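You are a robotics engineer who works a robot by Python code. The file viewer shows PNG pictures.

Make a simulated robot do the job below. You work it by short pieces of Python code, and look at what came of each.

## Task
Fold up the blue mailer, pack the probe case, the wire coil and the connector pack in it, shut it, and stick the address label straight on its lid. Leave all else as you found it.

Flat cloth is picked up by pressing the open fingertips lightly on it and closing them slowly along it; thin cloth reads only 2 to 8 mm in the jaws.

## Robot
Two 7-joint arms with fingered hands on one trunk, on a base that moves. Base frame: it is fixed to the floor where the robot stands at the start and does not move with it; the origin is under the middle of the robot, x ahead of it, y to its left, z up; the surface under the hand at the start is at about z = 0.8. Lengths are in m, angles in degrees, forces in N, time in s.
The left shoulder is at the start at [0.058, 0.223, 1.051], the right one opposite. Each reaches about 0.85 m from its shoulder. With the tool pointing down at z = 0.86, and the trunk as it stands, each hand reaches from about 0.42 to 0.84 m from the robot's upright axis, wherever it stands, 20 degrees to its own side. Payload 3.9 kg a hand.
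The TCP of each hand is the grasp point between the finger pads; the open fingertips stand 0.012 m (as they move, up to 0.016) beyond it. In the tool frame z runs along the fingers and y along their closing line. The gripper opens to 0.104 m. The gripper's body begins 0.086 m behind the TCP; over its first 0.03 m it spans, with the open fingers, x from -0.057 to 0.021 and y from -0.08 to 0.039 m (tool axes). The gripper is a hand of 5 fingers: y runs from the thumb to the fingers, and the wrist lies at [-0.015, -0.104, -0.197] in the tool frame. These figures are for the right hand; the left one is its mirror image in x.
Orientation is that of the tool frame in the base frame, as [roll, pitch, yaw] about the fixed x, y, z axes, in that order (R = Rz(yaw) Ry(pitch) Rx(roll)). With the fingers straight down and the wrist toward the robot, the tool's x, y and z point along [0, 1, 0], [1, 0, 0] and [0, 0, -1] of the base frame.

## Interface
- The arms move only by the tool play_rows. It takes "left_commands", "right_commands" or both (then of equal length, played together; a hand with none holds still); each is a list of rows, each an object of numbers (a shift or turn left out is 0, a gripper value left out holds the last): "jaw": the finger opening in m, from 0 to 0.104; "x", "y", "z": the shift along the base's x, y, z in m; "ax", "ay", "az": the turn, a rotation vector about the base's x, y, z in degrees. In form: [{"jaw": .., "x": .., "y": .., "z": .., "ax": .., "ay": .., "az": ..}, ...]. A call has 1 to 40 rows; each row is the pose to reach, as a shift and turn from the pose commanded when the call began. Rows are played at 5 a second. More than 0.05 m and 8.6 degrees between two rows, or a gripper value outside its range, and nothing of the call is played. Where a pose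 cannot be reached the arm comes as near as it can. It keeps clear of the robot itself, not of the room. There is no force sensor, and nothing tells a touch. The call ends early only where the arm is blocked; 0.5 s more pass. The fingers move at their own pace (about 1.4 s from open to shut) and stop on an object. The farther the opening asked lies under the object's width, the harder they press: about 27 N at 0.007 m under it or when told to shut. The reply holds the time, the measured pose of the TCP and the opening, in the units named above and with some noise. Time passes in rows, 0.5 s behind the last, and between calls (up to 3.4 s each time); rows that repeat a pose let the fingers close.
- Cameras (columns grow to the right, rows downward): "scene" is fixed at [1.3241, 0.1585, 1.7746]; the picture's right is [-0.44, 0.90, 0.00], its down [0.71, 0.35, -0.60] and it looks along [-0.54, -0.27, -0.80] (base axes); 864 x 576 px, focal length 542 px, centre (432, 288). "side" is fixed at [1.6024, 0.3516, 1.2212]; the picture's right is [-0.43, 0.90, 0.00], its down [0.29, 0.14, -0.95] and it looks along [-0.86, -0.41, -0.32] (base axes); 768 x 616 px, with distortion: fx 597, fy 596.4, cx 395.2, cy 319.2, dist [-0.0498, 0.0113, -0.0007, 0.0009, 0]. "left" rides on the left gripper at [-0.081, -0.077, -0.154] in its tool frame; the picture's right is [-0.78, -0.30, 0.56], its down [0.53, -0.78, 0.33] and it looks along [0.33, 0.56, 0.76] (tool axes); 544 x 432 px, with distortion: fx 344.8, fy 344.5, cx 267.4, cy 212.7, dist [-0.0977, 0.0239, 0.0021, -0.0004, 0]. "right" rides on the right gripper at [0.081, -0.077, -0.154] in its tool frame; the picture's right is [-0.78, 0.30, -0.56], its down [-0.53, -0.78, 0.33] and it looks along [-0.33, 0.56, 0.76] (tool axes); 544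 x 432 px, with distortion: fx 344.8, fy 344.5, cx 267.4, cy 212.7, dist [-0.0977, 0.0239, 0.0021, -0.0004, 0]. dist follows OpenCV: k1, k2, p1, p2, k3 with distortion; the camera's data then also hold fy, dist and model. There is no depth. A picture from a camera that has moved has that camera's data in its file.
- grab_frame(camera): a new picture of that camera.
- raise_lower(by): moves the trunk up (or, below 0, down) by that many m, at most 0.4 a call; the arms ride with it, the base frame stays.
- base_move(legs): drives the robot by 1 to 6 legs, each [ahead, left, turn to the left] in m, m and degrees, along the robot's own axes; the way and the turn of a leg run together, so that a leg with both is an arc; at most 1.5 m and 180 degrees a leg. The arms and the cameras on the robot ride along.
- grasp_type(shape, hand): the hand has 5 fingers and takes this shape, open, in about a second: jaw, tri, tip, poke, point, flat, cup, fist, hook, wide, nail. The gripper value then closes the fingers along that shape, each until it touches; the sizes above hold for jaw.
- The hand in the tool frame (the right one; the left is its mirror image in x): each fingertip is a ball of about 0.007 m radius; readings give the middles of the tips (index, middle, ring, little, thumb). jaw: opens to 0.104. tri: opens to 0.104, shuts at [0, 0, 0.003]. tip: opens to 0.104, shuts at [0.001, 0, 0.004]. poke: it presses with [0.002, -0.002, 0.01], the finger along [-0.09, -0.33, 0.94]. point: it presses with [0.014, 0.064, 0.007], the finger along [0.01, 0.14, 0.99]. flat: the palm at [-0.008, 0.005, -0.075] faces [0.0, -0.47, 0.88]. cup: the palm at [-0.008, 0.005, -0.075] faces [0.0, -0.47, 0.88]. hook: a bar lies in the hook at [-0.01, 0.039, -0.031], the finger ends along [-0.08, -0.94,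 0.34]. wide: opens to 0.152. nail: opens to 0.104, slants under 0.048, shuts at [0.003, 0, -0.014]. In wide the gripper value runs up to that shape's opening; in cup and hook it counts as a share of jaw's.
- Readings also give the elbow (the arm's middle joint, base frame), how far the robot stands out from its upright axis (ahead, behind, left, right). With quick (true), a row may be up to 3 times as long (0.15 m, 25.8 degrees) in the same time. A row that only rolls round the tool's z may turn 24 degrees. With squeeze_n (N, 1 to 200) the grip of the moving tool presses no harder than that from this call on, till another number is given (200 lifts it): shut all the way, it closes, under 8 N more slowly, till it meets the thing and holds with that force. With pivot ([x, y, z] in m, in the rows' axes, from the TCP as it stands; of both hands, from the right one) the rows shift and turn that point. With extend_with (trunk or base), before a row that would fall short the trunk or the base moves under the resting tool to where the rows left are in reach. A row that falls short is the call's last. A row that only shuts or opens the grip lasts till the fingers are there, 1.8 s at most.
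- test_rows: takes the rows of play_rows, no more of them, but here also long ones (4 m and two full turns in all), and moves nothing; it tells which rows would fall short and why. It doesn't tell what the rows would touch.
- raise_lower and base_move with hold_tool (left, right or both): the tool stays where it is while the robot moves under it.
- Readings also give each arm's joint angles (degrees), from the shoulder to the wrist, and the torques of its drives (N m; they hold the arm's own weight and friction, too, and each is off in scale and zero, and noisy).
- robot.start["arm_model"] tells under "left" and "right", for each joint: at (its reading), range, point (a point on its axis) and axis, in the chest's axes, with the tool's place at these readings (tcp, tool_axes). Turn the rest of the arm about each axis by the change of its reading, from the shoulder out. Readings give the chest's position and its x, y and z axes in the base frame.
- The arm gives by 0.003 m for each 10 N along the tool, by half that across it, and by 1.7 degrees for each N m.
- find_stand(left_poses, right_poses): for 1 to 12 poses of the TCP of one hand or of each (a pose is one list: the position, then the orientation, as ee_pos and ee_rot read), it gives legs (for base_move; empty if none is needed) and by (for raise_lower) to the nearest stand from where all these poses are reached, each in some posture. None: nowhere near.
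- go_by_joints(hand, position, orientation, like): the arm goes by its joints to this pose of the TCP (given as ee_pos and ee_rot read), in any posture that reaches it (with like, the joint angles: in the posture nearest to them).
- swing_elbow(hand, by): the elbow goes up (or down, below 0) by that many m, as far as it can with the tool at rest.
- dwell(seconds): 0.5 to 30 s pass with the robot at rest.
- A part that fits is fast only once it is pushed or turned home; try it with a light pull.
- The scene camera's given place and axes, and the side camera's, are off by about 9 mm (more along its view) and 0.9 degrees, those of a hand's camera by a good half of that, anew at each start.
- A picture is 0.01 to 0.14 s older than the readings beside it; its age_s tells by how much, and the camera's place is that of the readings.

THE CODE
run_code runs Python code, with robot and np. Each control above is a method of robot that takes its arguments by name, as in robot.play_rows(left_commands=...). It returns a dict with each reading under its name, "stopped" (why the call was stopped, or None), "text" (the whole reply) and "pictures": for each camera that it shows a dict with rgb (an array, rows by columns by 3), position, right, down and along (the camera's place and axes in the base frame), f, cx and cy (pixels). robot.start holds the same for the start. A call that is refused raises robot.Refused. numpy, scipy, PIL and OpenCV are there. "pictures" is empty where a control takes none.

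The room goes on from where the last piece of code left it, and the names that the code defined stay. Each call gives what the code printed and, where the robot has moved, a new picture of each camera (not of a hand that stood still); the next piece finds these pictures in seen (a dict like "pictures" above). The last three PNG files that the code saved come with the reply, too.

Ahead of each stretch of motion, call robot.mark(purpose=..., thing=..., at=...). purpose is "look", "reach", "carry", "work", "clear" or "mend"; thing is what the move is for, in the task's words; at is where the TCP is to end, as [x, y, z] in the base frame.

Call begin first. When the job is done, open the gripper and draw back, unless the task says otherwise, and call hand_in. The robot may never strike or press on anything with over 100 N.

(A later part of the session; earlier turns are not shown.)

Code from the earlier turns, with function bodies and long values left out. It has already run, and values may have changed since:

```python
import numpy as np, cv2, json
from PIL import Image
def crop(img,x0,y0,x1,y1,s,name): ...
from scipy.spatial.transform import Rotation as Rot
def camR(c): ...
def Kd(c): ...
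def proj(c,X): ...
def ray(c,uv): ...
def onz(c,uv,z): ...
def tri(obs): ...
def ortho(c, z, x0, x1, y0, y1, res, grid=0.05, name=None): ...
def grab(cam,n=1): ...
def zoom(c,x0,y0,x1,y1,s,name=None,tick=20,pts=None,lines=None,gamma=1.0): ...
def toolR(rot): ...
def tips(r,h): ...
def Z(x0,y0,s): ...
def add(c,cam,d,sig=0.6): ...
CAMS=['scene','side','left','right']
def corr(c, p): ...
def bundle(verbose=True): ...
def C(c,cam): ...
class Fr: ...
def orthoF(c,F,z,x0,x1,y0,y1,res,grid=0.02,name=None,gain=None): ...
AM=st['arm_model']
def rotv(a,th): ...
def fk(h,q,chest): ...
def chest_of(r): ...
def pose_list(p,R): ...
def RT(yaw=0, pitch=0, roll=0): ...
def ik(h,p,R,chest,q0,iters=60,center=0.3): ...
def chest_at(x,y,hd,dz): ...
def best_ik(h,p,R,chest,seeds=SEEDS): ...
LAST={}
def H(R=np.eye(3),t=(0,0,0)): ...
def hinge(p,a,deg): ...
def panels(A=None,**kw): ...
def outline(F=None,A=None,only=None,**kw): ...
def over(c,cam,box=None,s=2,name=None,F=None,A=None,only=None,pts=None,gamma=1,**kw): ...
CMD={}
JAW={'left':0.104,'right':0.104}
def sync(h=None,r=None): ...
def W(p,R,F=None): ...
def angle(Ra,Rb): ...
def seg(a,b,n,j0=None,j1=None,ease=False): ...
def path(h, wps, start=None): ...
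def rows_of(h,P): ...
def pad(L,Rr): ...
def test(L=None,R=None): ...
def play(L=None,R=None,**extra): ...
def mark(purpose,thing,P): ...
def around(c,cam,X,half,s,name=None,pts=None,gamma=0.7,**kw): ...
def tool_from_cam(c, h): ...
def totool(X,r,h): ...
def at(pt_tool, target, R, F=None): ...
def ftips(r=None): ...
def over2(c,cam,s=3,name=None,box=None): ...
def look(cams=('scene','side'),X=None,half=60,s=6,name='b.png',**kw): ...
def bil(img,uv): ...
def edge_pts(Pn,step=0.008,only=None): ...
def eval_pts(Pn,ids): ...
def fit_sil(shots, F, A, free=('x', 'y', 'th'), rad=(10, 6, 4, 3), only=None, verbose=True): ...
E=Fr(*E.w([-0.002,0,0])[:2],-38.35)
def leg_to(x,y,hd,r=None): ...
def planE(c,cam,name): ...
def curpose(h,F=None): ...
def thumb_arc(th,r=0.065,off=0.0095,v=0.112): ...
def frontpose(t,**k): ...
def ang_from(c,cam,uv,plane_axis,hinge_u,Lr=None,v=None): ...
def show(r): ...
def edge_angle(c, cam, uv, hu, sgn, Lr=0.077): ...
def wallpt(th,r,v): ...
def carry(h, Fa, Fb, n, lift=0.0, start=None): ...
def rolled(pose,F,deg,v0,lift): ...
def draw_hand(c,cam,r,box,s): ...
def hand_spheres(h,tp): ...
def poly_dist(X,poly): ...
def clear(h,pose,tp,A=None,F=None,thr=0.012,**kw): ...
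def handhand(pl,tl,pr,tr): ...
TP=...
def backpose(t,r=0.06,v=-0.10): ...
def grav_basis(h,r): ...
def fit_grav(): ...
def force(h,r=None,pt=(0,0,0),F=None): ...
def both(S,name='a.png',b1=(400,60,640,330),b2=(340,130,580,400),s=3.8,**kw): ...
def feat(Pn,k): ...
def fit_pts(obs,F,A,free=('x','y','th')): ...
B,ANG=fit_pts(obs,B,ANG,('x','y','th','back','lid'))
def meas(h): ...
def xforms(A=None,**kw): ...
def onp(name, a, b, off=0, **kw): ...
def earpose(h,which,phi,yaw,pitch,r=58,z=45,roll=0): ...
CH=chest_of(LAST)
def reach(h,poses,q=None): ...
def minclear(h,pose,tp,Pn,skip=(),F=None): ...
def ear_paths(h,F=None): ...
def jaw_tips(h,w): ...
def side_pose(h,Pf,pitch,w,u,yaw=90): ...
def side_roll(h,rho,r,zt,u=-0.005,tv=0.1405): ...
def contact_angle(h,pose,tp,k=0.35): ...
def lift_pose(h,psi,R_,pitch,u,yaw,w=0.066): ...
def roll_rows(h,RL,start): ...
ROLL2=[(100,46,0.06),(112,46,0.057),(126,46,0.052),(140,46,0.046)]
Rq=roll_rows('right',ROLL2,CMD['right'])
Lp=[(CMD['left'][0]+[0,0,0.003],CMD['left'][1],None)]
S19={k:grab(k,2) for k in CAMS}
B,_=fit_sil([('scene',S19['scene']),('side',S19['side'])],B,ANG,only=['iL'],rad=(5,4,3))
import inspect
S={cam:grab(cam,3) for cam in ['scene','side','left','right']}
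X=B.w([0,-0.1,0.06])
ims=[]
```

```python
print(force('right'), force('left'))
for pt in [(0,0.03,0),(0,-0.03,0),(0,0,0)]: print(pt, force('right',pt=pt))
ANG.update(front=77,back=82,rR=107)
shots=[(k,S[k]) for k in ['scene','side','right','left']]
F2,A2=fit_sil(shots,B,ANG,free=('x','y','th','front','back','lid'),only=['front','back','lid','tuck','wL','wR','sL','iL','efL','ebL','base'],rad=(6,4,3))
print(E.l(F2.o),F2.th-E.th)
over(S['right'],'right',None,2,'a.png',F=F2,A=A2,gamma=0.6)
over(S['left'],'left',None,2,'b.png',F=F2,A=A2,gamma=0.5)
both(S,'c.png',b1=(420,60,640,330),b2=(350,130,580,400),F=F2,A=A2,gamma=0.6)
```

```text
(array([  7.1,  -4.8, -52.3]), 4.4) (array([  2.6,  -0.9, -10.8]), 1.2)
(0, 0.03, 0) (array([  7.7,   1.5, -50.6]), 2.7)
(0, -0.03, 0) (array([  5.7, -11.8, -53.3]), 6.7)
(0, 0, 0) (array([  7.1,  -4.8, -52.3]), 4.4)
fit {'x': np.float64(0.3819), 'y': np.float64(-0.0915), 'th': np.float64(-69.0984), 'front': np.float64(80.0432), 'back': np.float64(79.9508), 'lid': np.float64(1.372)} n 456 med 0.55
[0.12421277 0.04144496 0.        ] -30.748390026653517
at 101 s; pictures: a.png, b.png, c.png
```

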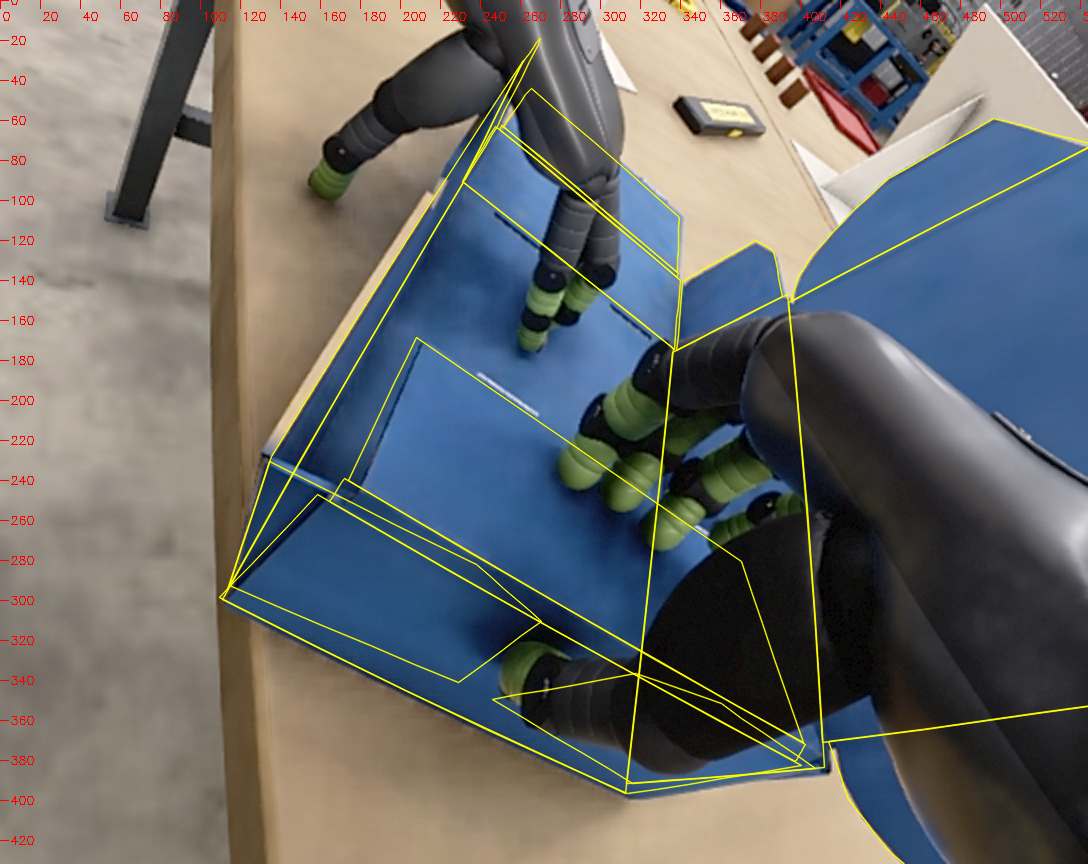

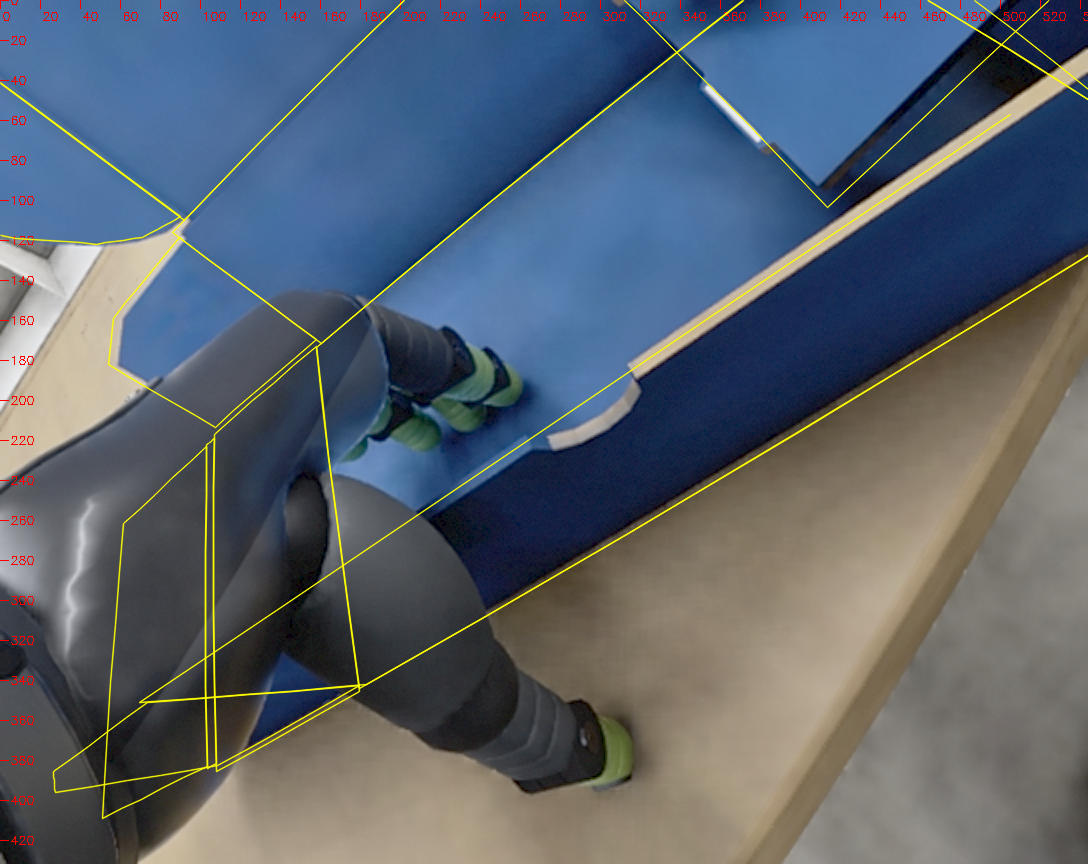

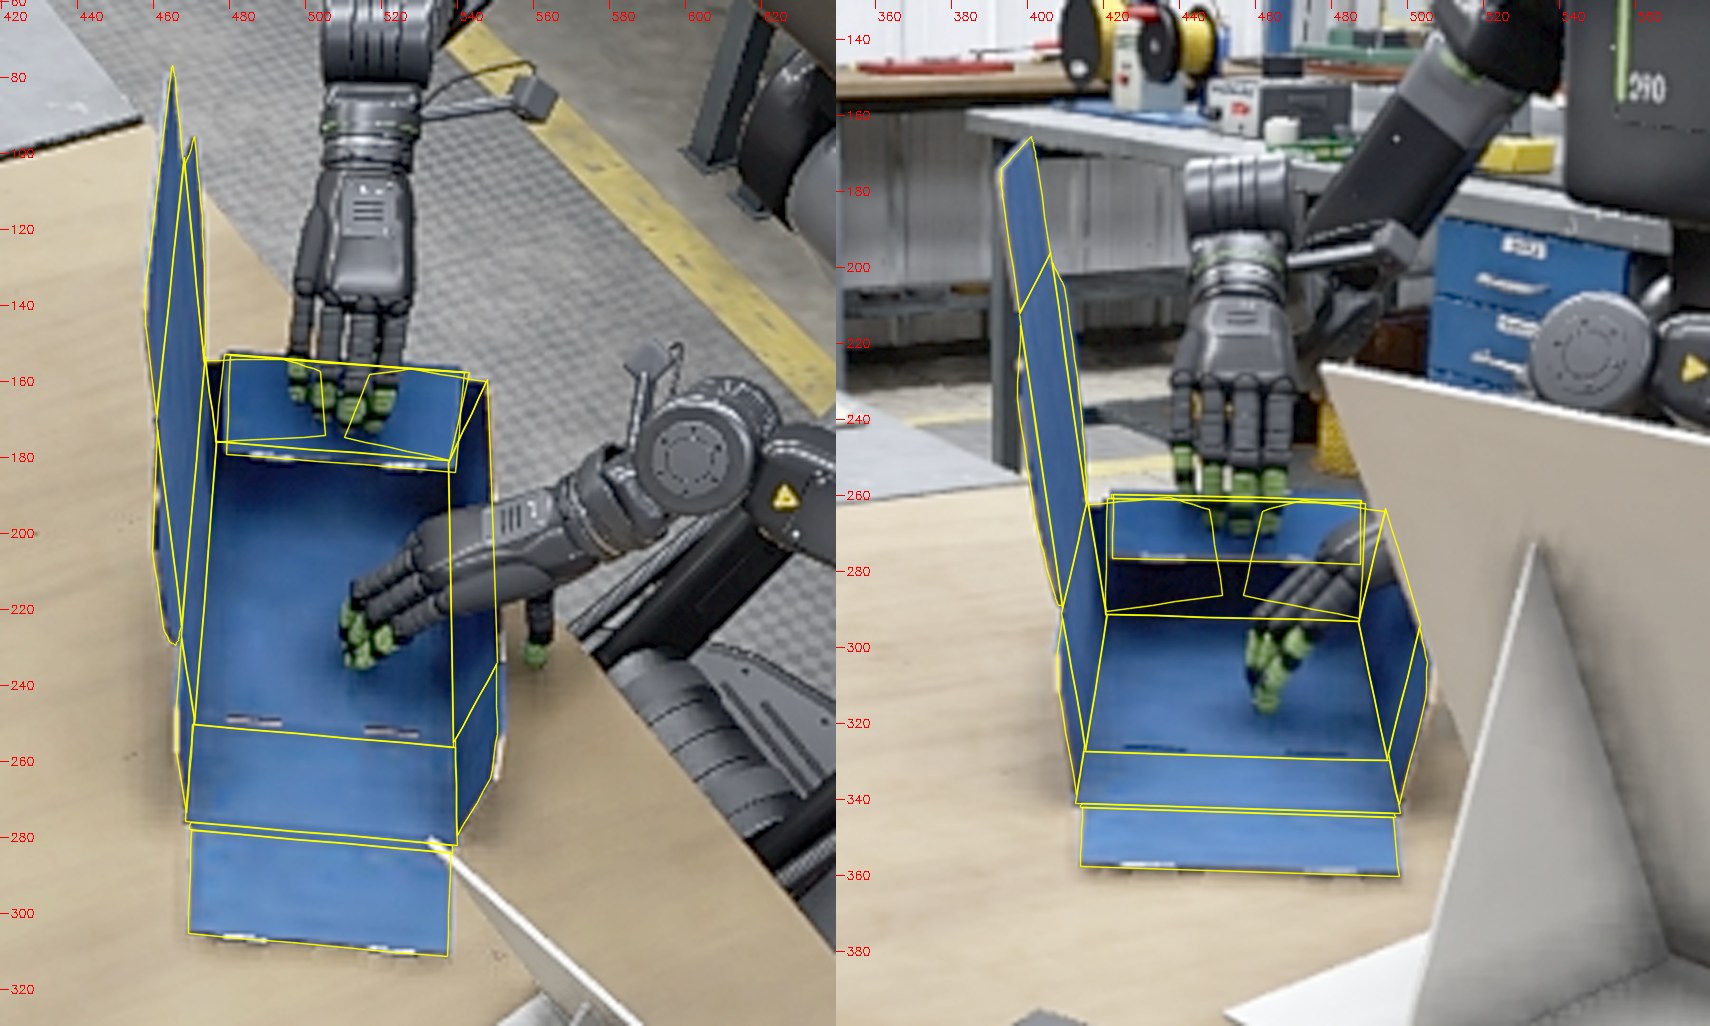

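```python
B=F2; ANG.update(front=80,back=80,lid=1,rR=107)
for k,v in TP.items(): print(k,np.round(v*1000).astype(int).tolist())
print(LAST['left_fingertips'],LAST['left_joint angles'])
print([ (j['range']) for j in robot.start['arm_model']['left']['joints']] if 'joints' in robot.start['arm_model']['left'] else robot.start['arm_model']['left'].keys())
```

```text
('right', 'flat') [[11, 93, -20], [-11, 106, -19], [-32, 99, -24], [-55, 75, -36], [41, 57, -48]]
('left', 'open') [[-6, 58, 3], [11, 59, 4], [29, 60, 0], [43, 57, -19], [0, -59, 2]]
('right', 'open') [[5, 58, 3], [-11, 59, 5], [-28, 59, 1], [-43, 57, -19], [1, -59, 2]]
('left', 'j50') [[-6, 32, 4], [11, 32, 4], [27, 33, 0], [43, 35, -12], [0, -33, 3]]
('right', 'nail40') [[1, 27, -14], [-10, -5, -47], [-24, -7, -55], [-36, -8, -62], [2, -28, -14]]
('left', 'flat') [[-11, 93, -20], [11, 106, -19], [32, 99, -24], [55, 75, -36], [-41, 57, -48]]
('right', 'j50') [[6, 32, 4], [-11, 32, 4], [-27, 33, 0], [-43, 35, -12], [0, -33, 3]]
('left', 'nail40') [[-1, 27, -14], [10, -5, -47], [24, -7, -55], [36, -8, -62], [-2, -28, -14]]
('right', 'poke') [[2, 0, 3], [-8, -4, -47], [-24, -7, -56], [-37, -9, -62], [6, -3, -41]]
('left', 'poke') [[-2, 0, 3], [8, -4, -47], [24, -7, -56], [37, -9, -62], [-6, -3, -41]]
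[[-0.0058, 0.0583, 0.0031], [0.0106, 0.0592, 0.004], [0.0273, 0.0586, 0.0004], [0.0426, 0.057, -0.0194], [0.0019, -0.057, 0.0018]] [26.7, 50.3, -55.4, 121.5, 25.0, -56.3, 36.2]
dict_keys(['at', 'range', 'point', 'axis', 'slides', 'tcp', 'tool_axes', 'ax', 'pt'])
at 101 s; pictures: none, as the robot has not moved
```

```python
TP['left','w152']=np.array([[-6,84,-13],[11,85,-12],[28,85,-16],[43,78,-37],[0,-84,-14]])/1000
def wide_tips(h,w):
    if w<=0.104: return jaw_tips(h,w)
    a=jaw_tips('left',0.104); t=a+(TP['left','w152']-a)*(w-0.104)/0.048
    return t*([1,1,1] if h=='left' else [-1,1,1])
# card stand as a few polygons (E frame)
STAND=[np.array([[0.169,0.376,0.004],[0.355,0.415,0.004],[0.275,0.80,0.004],[0.089,0.76,0.004]]),
       np.array([[0.19,0.380,0.0],[0.315,0.406,0.262],[0.235,0.79,0.262],[0.11,0.765,0.0]])]
def standclear(h,pose,tp):
    p,r,n=hand_spheres(h,tp); X=E.l(pose[0]+p@pose[1].T); best=(9,'')
    for poly in STAND:
        d=poly_dist(X,poly)-r; i=np.argmin(d)
        if d[i]<best[0]: best=(d[i],n[i])
    return f'stand:{best[1]}:{best[0]*1000:.0f}'
tw=wide_tips('left',0.152)
ro=25
print(np.round(RT(0,0,ro),2))
def LP(th,yaw,pitch,roll,w=0.152): return at(wide_tips('left',w)[4],np.array(th)/1000,RT(yaw,pitch,roll))
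for roll in(-25,):
  K=[((-128,75,45),3,3,-6,{}),((-118,135,57),12,0,-18,{}),((-108,172,57),17,0,roll,{}),((-52,172,57),17,0,roll,dict(efL=48)),((-50,172,57),10,0,roll,dict(efL=48)),((-52,171,57),2,0,roll,dict(efL=48)),((-83,160,57),-2,0,roll,dict(efL=30,ebL=30))]
  q=None
  for th,y,p,r_,kw in K:
    P=LP(th,y,p,r_); T_=B.l(P[0]+tw@P[1].T)*1000
    rr,q=reach('left',[P],None if q is None else list(q))
    print(th,y,'ix',np.round(T_[0]),'mid',np.round(T_[1]),'ring',np.round(T_[2]),clear('left',P,tw,**kw),standclear('left',P,tw),rr,q)
print(AM['left']['range'])
```

```text
[[ 0.    1.    0.  ]
 [ 0.91  0.    0.42]
 [ 0.42  0.   -0.91]]
(-128, 75, 45) 3 ix [40. 79. 53.] mid [40. 95. 51.] ring [ 39. 113.  53.] front:th:6 stand:palm:214 [(0, 27)] [ 33.  50. -53. 117.  37. -56.  35.]
(-118, 135, 57) 12 ix [ 48. 164.  58.] mid [ 45. 180.  52.] ring [ 42. 197.  50.] front:th:12 efL:th:6 stand:palm:133 [(0, 39)] [ 36.  55. -49. 105.  60. -48.  28.]
(-108, 172, 57) 17 ix [ 54. 216.  59.] mid [ 51. 230.  51.] ring [ 46. 246.  47.] efL:th:0 stand:palm:86 [(0, 49)] [ 36.  56. -47.  95.  73. -43.  21.]
(-52, 172, 57) 17 ix [110. 216.  59.] mid [107. 230.  51.] ring [102. 246.  47.] efL:thT:-2 ebL:ix:10 stand:wrist:92 [(0, 59)] [ 43.  47. -48.  85.  71. -47.  19.]
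(-50, 172, 57) 10 ix [116. 195.  59.] mid [115. 210.  51.] ring [112. 227.  47.] efL:th:-4 ebL:ix:6 stand:wrist:84 [(0, 62)] [ 45.  45. -49.  82.  78. -49.   8.]
(-52, 171, 57) 2 ix [116. 171.  59.] mid [117. 186.  51.] ring [116. 203.  47.] efL:th:-4 ebL:ix:-1 stand:wrist:80 [(0, 62)] [ 46.  43. -49.  79.  84. -53.  -3.]
(-83, 160, 57) -2 ix [ 85. 148.  59.] mid [ 86. 163.  51.] ring [ 87. 180.  47.] efL:th:-7 ebL:ix:-8 stand:wrist:94 [(0, 58)] [ 42.  47. -48.  86.  85. -53.  -4.]
[[-66.0, 170.0], [-23.0, 147.0], [-147.0, 147.0], [2.0, 144.0], [-164.0, 164.0], [-115.0, 115.0], [-172.0, 172.0]]
at 101 s; pictures: none, as the robot has not moved
```

```python
def mix(a,b,t): return (a[0]+(b[0]-a[0])*t, Rot.from_rotvec(Rot.from_matrix(b[1]@a[1].T).as_rotvec()*t).as_matrix()@a[1])
Rt=mix(meas('right'),CMD['right'],0.2)
Rr=seg(CMD['right'],Rt,3); Rr[1]=(Rr[1][0],Rr[1][1],0.052)
p0=CMD['left']; up=(p0[0]+[0,0,0.016],p0[1])
L=path('left',[(p0,None,0.01),(up,None,0.009),(LP((-132,78,47),3,2,-6),0.152,0.018),(LP((-122,135,57),12,0,-18),None,0.025),(LP((-114,172,57),17,0,-25),None,0.02)])
L[2]=(L[2][0],L[2][1],0.152)
for i,p in enumerate(L):
    w=min(0.152,0.104+max(0,i-2)*0.0148); print(i,np.round(B.l(p[0])*1000),p[2],clear('left',p,wide_tips('left',w)),handhand(p,wide_tips('left',w),Rt,jaw_tips('right',0.05)))
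test(L,Rr)
robot.mark(purpose='mend',thing='blue mailer: ease the jammed side panel, span the left ears',at=[float(x) for x in L[-1][0]])
r=play(L,Rr)
ftips(); print(LAST['left_fingertips']); print(force('right'),force('left'))
```

```text
0 [-76.  49.   7.] None base:midT:-5 front:th:-2 table:thT:-6 Lix-Rmid:97
1 [-76.  49.  15.] None base:midT:3 front:th:5 table:thT:2 Lix-Rmid:96
2 [-76.  49.  23.] 0.152 base:midT:11 front:th:12 table:thT:10 Lix-Rmid:94
3 [-66.  60.  27.] 0.152 front:th:11 Lix-Rmid:103
4 [-57.  71.  32.] 0.152 front:th:9 Lix-Rmid:114
5 [-48.  81.  36.] 0.152 front:th:9 Lpalm-Rmid:126
6 [-45. 104.  39.] None front:th:9 Lcam-Rix:147
7 [-42. 126.  41.] None front:th:9 efL:th:10 Lcam-Rix:169
8 [-39. 148.  44.] None efL:th:10 Lcam-Rix:193
9 [-37. 162.  44.] None efL:th:8 Lcam-Rix:209
10 [-34. 177.  44.] None efL:th:7 Lcam-Rmid:225
11 [-32. 191.  44.] None efL:th:6 Lcam-Rmid:240
test 12 rows: every row is in reach
left fingertips at the last pose, as now bent (base frame): [[0.58, -0.042, 0.844], [0.592, -0.035, 0.836], [0.605, -0.024, 0.832], [0.622, -0.008, 0.843], [0.515, 0.053, 0.843]]
right fingertips at the last pose, as now bent (base frame): [[0.301, -0.102, 0.873], [0.308, -0.117, 0.874], [0.31, -0.135, 0.876], [0.314, -0.15, 0.889], [0.247, -0.129, 0.863]]
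t 104.6 stopped None
  left B [-33.1 191.7  43.7] rot [-179.5, 25.3, 38.0] w 0.1516 wide q [34.2, 57.5, -45.4, 96.0, 75.0, -42.1, 18.9] tq [11.72, 7.77, 8.68, 2.98, 0.15, 0.71, -0.24]
  right B [ -11.3 -108.8   74.5] rot [169.8, 0.8, 110.4] w 0.052 jaw q [21.5, 28.8, -39.2, 123.3, 43.3, -67.8, -8.3] tq [4.52, 5.33, 2.0, 2.63, 0.1, -1.03, 0.05]
    left off cmd (B, mm) [-1.2  0.8 -0.6] deg 0.6
    right off cmd (B, mm) [1.8 2.3 4.5] deg 1.2
  left tips B: ix [ 44.9 216.4  59. ] mid [ 42.6 230.6  49.6] th [-115.1  173.9   58. ] tool ix/th [-0.0059, 0.0817, -0.0149] [0.0003, -0.0837, -0.0152]
  right tips B: ix [-16.6 -75.7  76.6] mid [ -0.2 -75.8  76.1] th [ -10.8 -141.6   65.6] tool ix/th [0.0056, 0.0329, 0.0037] [-0.0006, -0.0339, 0.003]
[[-0.0059, 0.0817, -0.0149], [0.011, 0.0837, -0.0125], [0.0267, 0.0837, -0.0168], [0.0449, 0.0759, -0.0363], [0.0003, -0.0837, -0.0152]]
(array([ -1.2,  -3.7, -10. ]), 1.2) (array([ 1. , -1.2, -0.3]), 1.8)
at 105 s; pictures: scene, right, left, side
```

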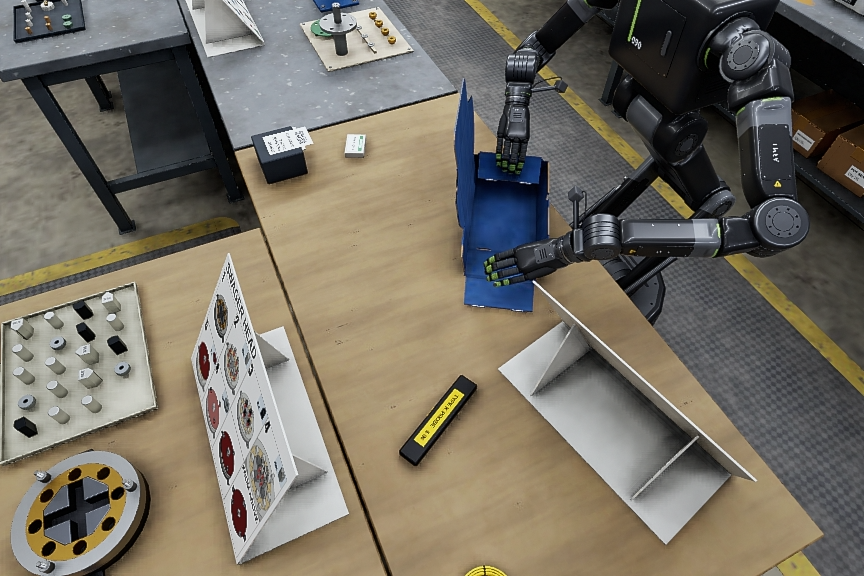

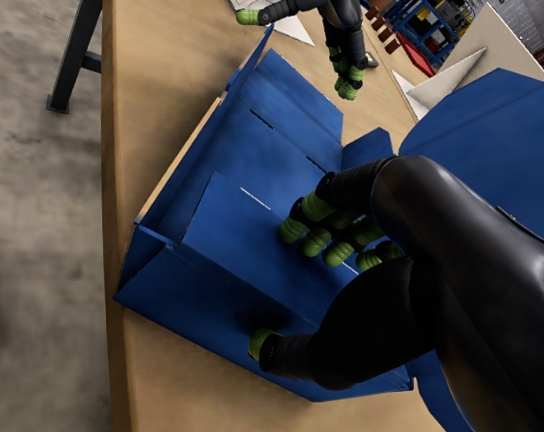

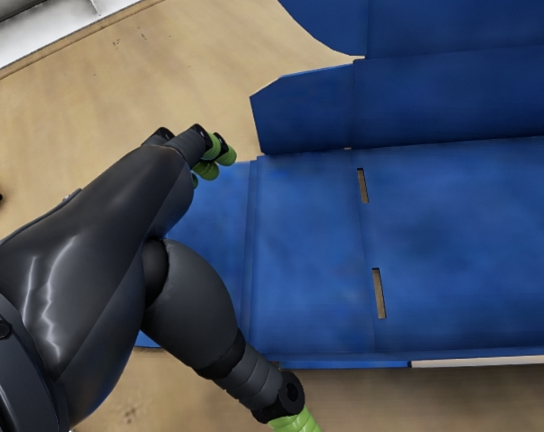

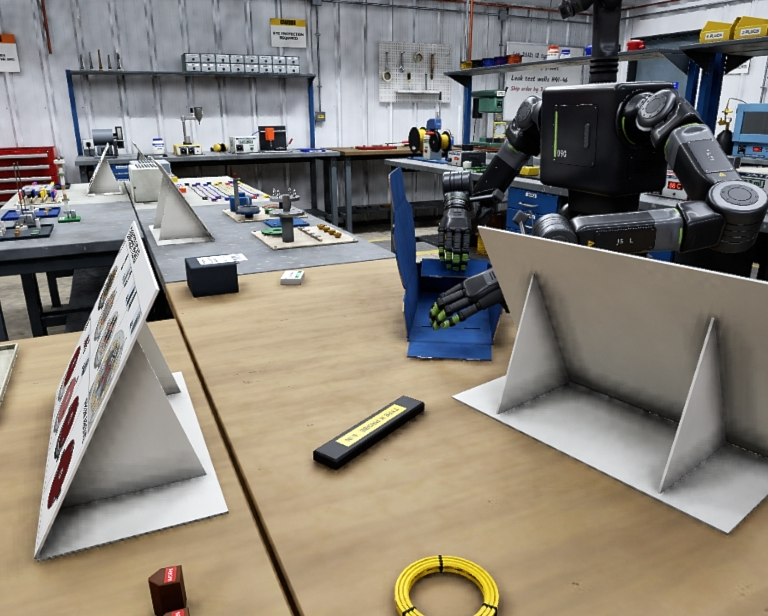

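```python
TP['left','w152']=np.array(LAST['left_fingertips']); tw=TP['left','w152']
def shots_(cams=('scene','side','left','right'),n=2):
    return {k:grab(k,n) for k in cams}
S=shots_()
F2,A2=fit_sil(list(S.items()),B,ANG,free=('x','y','th','front','back','lid'),only=['front','back','lid','tuck','wL','wR','sL','iL','efL','ebL','base'],rad=(6,4,3))
print(E.l(F2.o),F2.th-E.th, B.l(F2.o))
over(S['left'],'left',None,2,'a.png',F=F2,A=A2,gamma=0.6)
def armclear(h,pose,q=None):
    q,e,m,pts=ik(h,pose[0]-np.array([0.004,-0.009,-0.002]),pose[1],CH,q if q is not None else LAST[h+'_joint angles'],30)
    X=E.l(np.linspace(pts[3],pts[5],12)); d=min(poly_dist(X,poly).min() for poly in STAND)
    return round((d-0.05)*1000),np.round(E.l(pts[3]),3),np.round(E.l(pts[5]),3)
print(E.l(LAST['left_elbow']))
for th,y in[((-114,172,57),17),((-52,172,57),17),((-52,171,57),2),((-83,160,57),-2)]:
    print(armclear('left',LP(th,y,0,-25)))
```

```text
fit {'x': np.float64(0.3844), 'y': np.float64(-0.0947), 'th': np.float64(-70.8846), 'front': np.float64(79.9327), 'back': np.float64(79.9645), 'lid': np.float64(1.1288)} n 501 med 0.39
[0.12811211 0.04053918 0.        ] -32.53456510099725 [0.00381427 0.00121516 0.        ]
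[-0.18857881  0.48053959  0.2582    ]
(126, array([-0.159,  0.487,  0.251]), array([0.107, 0.345, 0.218]))
(97, array([-0.112,  0.446,  0.233]), array([0.16 , 0.313, 0.218]))
(83, array([-0.094,  0.43 ,  0.234]), array([0.183, 0.309, 0.218]))
(98, array([-0.113,  0.449,  0.236]), array([0.157, 0.313, 0.218]))
at 105 s; pictures: a.png
```

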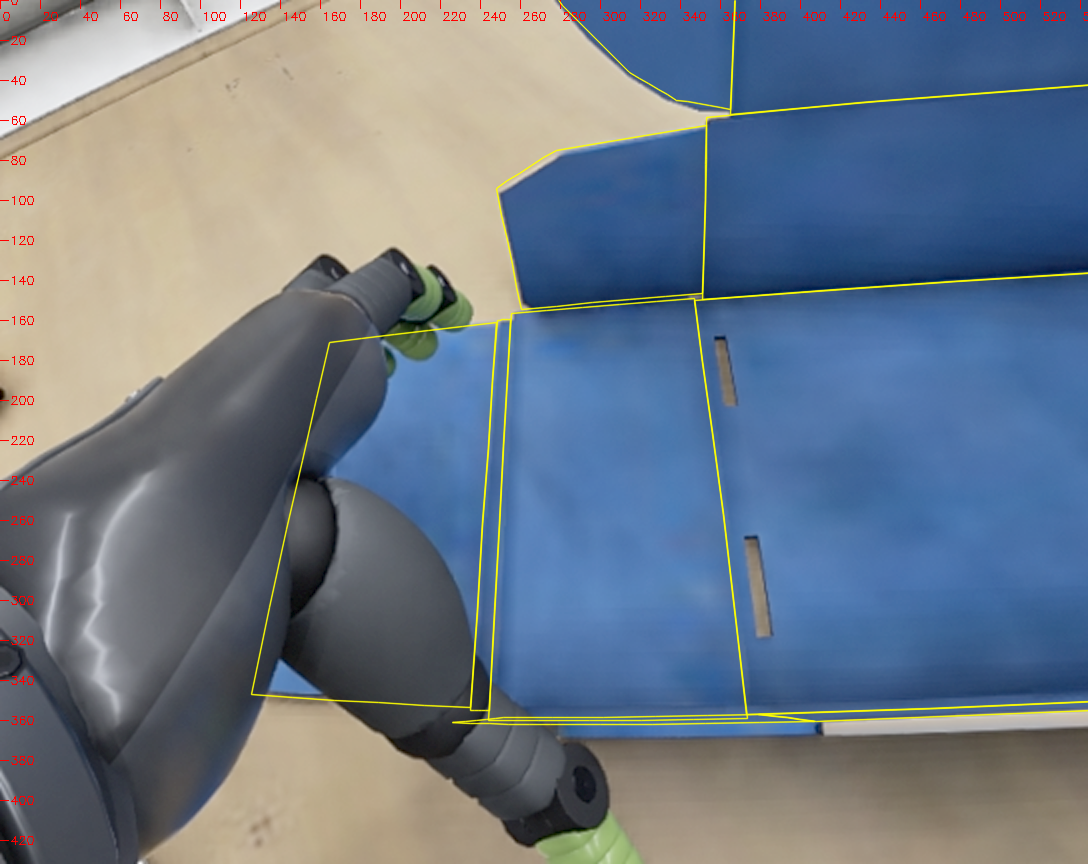

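```python
B=F2
L=path('left',[(LP((-104,172,55),17,0,-25),None,0.015),(LP((-52,172,55),17,0,-25),None,0.012)])
Rr=seg(CMD['right'],(CMD['right'][0]+[0,0,-0.002],CMD['right'][1]),1)
mark('work','blue mailer: left ears, to draw the long walls upright',L)
r=play(L,Rr)
ftips(); print(force('right'),force('left'))
S=shots_()
F2,A2=fit_sil(list(S.items()),B,ANG,free=('x','y','th','front','back','lid'),only=['front','back','lid','tuck','wL','wR','sL','iL','ebL','base'],rad=(6,4,3))
print(E.l(F2.o),F2.th-E.th, B.l(F2.o))
over(S['left'],'left',None,2,'a.png',F=F2,A=A2,gamma=0.6,efL=48)
```

```text
t 106.6 stopped None
  left B [ 29.6 189.8  40. ] rot [-179.7, 25.0, 36.0] w 0.1512 wide q [43.4, 45.0, -47.7, 81.9, 74.4, -46.9, 13.0] tq [13.59, 6.01, 8.04, 3.57, 0.22, 0.81, -0.17]
  right B [ -13.  -110.    74.2] rot [169.7, 0.8, 110.6] w 0.0517 jaw q [21.7, 28.7, -39.4, 123.1, 43.4, -67.9, -8.4] tq [3.85, 5.42, 1.61, 1.83, -0.06, -1.31, 0.05]
    left off cmd (B, mm) [-0.4 -0.3 -1.4] deg 0.4
    right off cmd (B, mm) [0.4 2.8 6.2] deg 1.2
  left tips B: ix [107.7 214.3  55.6] mid [105.4 228.6  46.3] th [-52.4 172.1  54. ] tool ix/th [-0.0059, 0.0817, -0.0149] [0.0003, -0.0837, -0.0152]
  right tips B: ix [-19.5 -77.1  76.4] mid [ -3.1 -76.6  75.9] th [ -11.4 -142.8   65.2] tool ix/th [0.0056, 0.0329, 0.0037] [-0.0006, -0.0339, 0.003]
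(array([ -0.8,  -3.5, -12.4]), 1.6) (array([ 1.4, -1.1, -0.6]), 1.5)
fit {'x': np.float64(0.3843), 'y': np.float64(-0.0948), 'th': np.float64(-70.8984), 'front': np.float64(80.0464), 'back': np.float64(80.0295), 'lid': np.float64(1.0428)} n 430 med 0.41
[0.12816189 0.04038599 0.        ] -32.548433074213385 [ 0.00012436 -0.00010238  0.        ]
at 107 s; pictures: scene, left, side, a.png
```

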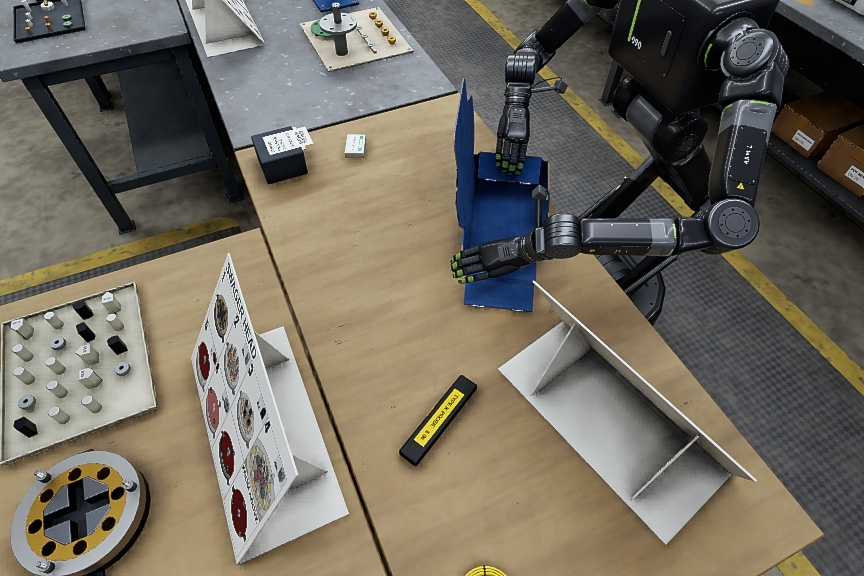

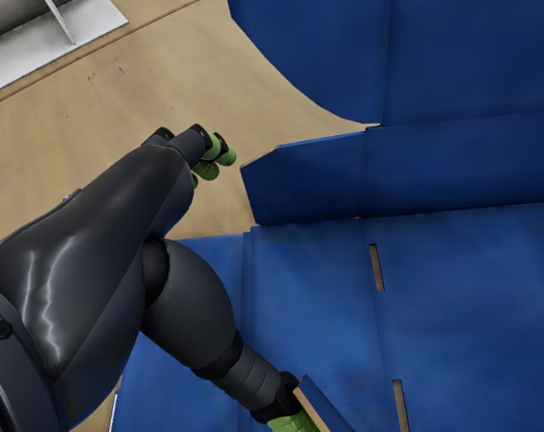

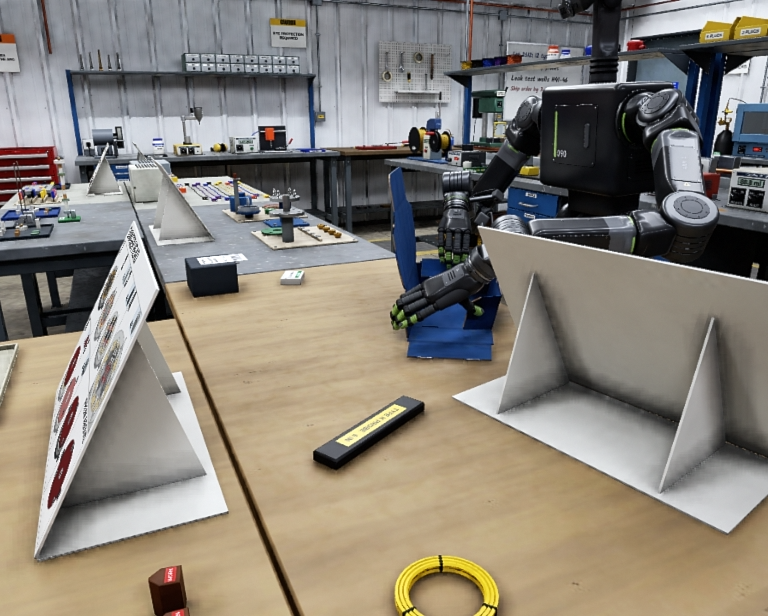

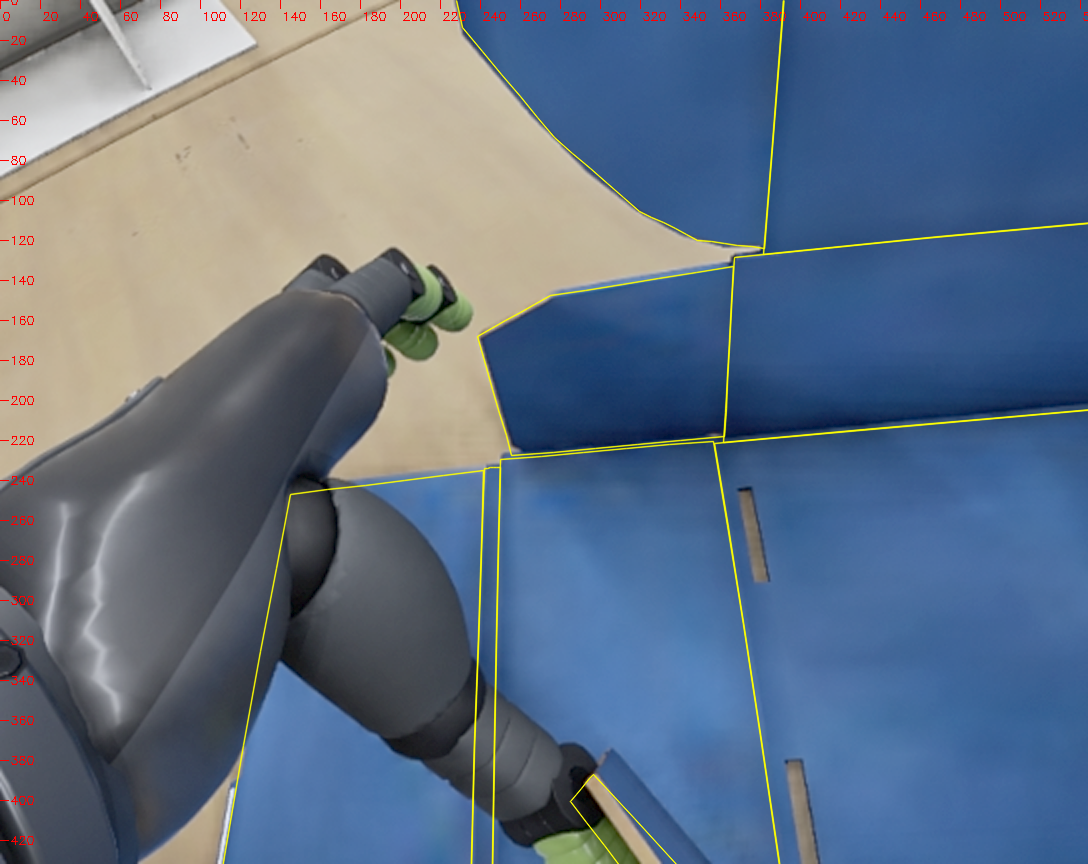

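```python
def push_angle(h,pose,tp,name,key,lo=-10,hi=150,**kw):
    p,r,n=hand_spheres(h,tp); X=B.l(pose[0]+p@pose[1].T); last=None
    for a in np.arange(hi,lo,-1.0):
        poly=panels(**{**kw,key:a})[name]; d=poly_dist(X,poly)-r-0.0015
        if d.min()<0: i=d.argmin(); return a,n[i],np.round(X[i]*1000)
    return None
print(push_angle('left',CMD['left'],tw,'efL','efL'))
for th,y,w,wa in[((-49,172,55),10,0.152,80),((-54,171,55),3,0.152,80),((-80,163,55),-1,0.152,80),((-80,163,55),-1,0.152,90),((-74,165,55),-2,0.13,90),((-68,165,55),-2,0.12,90),((-62,165,55),-2,0.11,90)]:
    P=LP(th,y,0,-25,w); t_=wide_tips('left',w)
    print(th,w,wa,np.round(B.l(P[0])*1000),push_angle('left',P,t_,'efL','efL',front=wa),push_angle('left',P,t_,'ebL','ebL',back=wa),clear('left',P,t_,front=wa,back=wa,efL=90,ebL=90))
```

```text
(np.float64(49.0), 'thT', array([-52., 172.,  55.]))
(-49, 172, 55) 0.152 80 [ 35. 180.  41.] (np.float64(51.0), 'thT', array([-49., 172.,  55.])) None 
(-54, 171, 55) 0.152 80 [ 30. 169.  41.] (np.float64(50.0), 'th', array([-48., 178.,  70.])) (np.float64(-1.0), 'ix', array([103., 181.,  76.])) 
(-80, 163, 55) 0.152 80 [  4. 155.  41.] (np.float64(40.0), 'th', array([-69., 173.,  78.])) (np.float64(41.0), 'ix', array([ 74., 165.,  81.])) 
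(-80, 163, 55) 0.152 90 [  4. 155.  41.] (np.float64(26.0), 'th', array([-69., 173.,  78.])) (np.float64(22.0), 'ix', array([ 74., 165.,  81.])) wL:ix:11
(-74, 165, 55) 0.13 90 [ -2. 160.  48.] (np.float64(27.0), 'th', array([-67., 175.,  79.])) (np.float64(40.0), 'ixT', array([ 69., 155.,  57.])) 
(-68, 165, 55) 0.12 90 [ -1. 162.  51.] (np.float64(33.0), 'thT', array([-68., 165.,  55.])) (np.float64(45.0), 'ixT', array([ 65., 156.,  57.])) 
(-62, 165, 55) 0.11 90 [  0. 163.  54.] (np.float64(40.0), 'thT', array([-62., 165.,  55.])) (np.float64(49.0), 'ixT', array([ 61., 156.,  56.]))
at 107 s; pictures: none, as the robot has not moved
```

```python
L=path('left',[(LP((-49,172,55),10,0,-25),None,0.015,4),(LP((-54,171,55),3,0,-25),None,0.015,4),(LP((-80,164,55),-1,0,-25),None,0.011)])
n=len(L)
Pf=LP((-68,165,54),-1,0,-25,0.124)
L+= [L[-1]]+seg(L[-1][:2],Pf,3); L[-3]=(L[-3][0],L[-3][1],0.126); L+=[L[-1]]
R0=CMD['right']; Rr=[(R0[0],R0[1],None)]*(n-1)+seg(R0,(R0[0]+[0,0,0.014],R0[1]),2)
mark('work','blue mailer: draw both long walls upright by the left ears',L)
r=play(L,Rr)
ftips(); print(force('right'),force('left'))
S=shots_()
F2,A2=fit_sil(list(S.items()),B,{**ANG,'front':86,'back':86},free=('x','y','th','front','back','lid'),only=['front','back','lid','tuck','wL','wR','sL','iL','base'],rad=(10,6,4,3))
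print(E.l(F2.o),F2.th-E.th, B.l(F2.o))
over(S['left'],'left',None,2,'a.png',F=F2,A=A2,gamma=0.6,efL=35,ebL=42)
over(S['right'],'right',None,2,'b.png',F=F2,A=A2,gamma=0.6,efL=35,ebL=42,rR=98)
```

```text
t 110.2 stopped None
  left B [ -0.4 162.9  47.8] rot [-179.7, 25.6, 18.3] w 0.1462 wide q [42.9, 45.5, -45.3, 81.8, 87.9, -56.1, -9.1] tq [13.56, 5.41, 7.69, 3.03, 0.52, 0.38, -0.26]
  right B [ -13.8 -110.7   82.2] rot [170.9, 0.4, 110.7] w 0.0518 jaw q [23.0, 28.6, -39.3, 124.1, 44.3, -70.5, -7.1] tq [8.31, 2.81, 4.54, 6.19, 0.14, 1.18, 0.08]
    left off cmd (B, mm) [-1.8  0.9 -1.3] deg 0.7
    right off cmd (B, mm) [-0.4  2.   0.2] deg 0.5
  left tips B: ix [ 76.8 161.2  60. ] mid [ 77.4 175.5  50.8] th [-75.7 167.8  56.7] tool ix/th [-0.0058, 0.0772, -0.0111] [-0.0004, -0.0754, -0.0093]
  right tips B: ix [-20.3 -77.8  83.7] mid [ -3.9 -77.4  83.1] th [ -12.2 -143.7   73.9] tool ix/th [0.0056, 0.0329, 0.0037] [-0.0006, -0.0339, 0.003]
(array([ 0. ,  0.7, -0. ]), 1.0) (array([ 0.5, -1.4, -1.1]), 1.3)
fit {'x': np.float64(0.381), 'y': np.float64(-0.0933), 'th': np.float64(-69.1045), 'front': np.float64(79.9367), 'back': np.float64(88.4173), 'lid': np.float64(4.0677)} n 437 med 0.53
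[0.12460007 0.03953249 0.        ] -30.75445786598838 [-0.00241947 -0.00273751  0.        ]
at 110 s; pictures: scene, right, left, side, a.png, b.png
```

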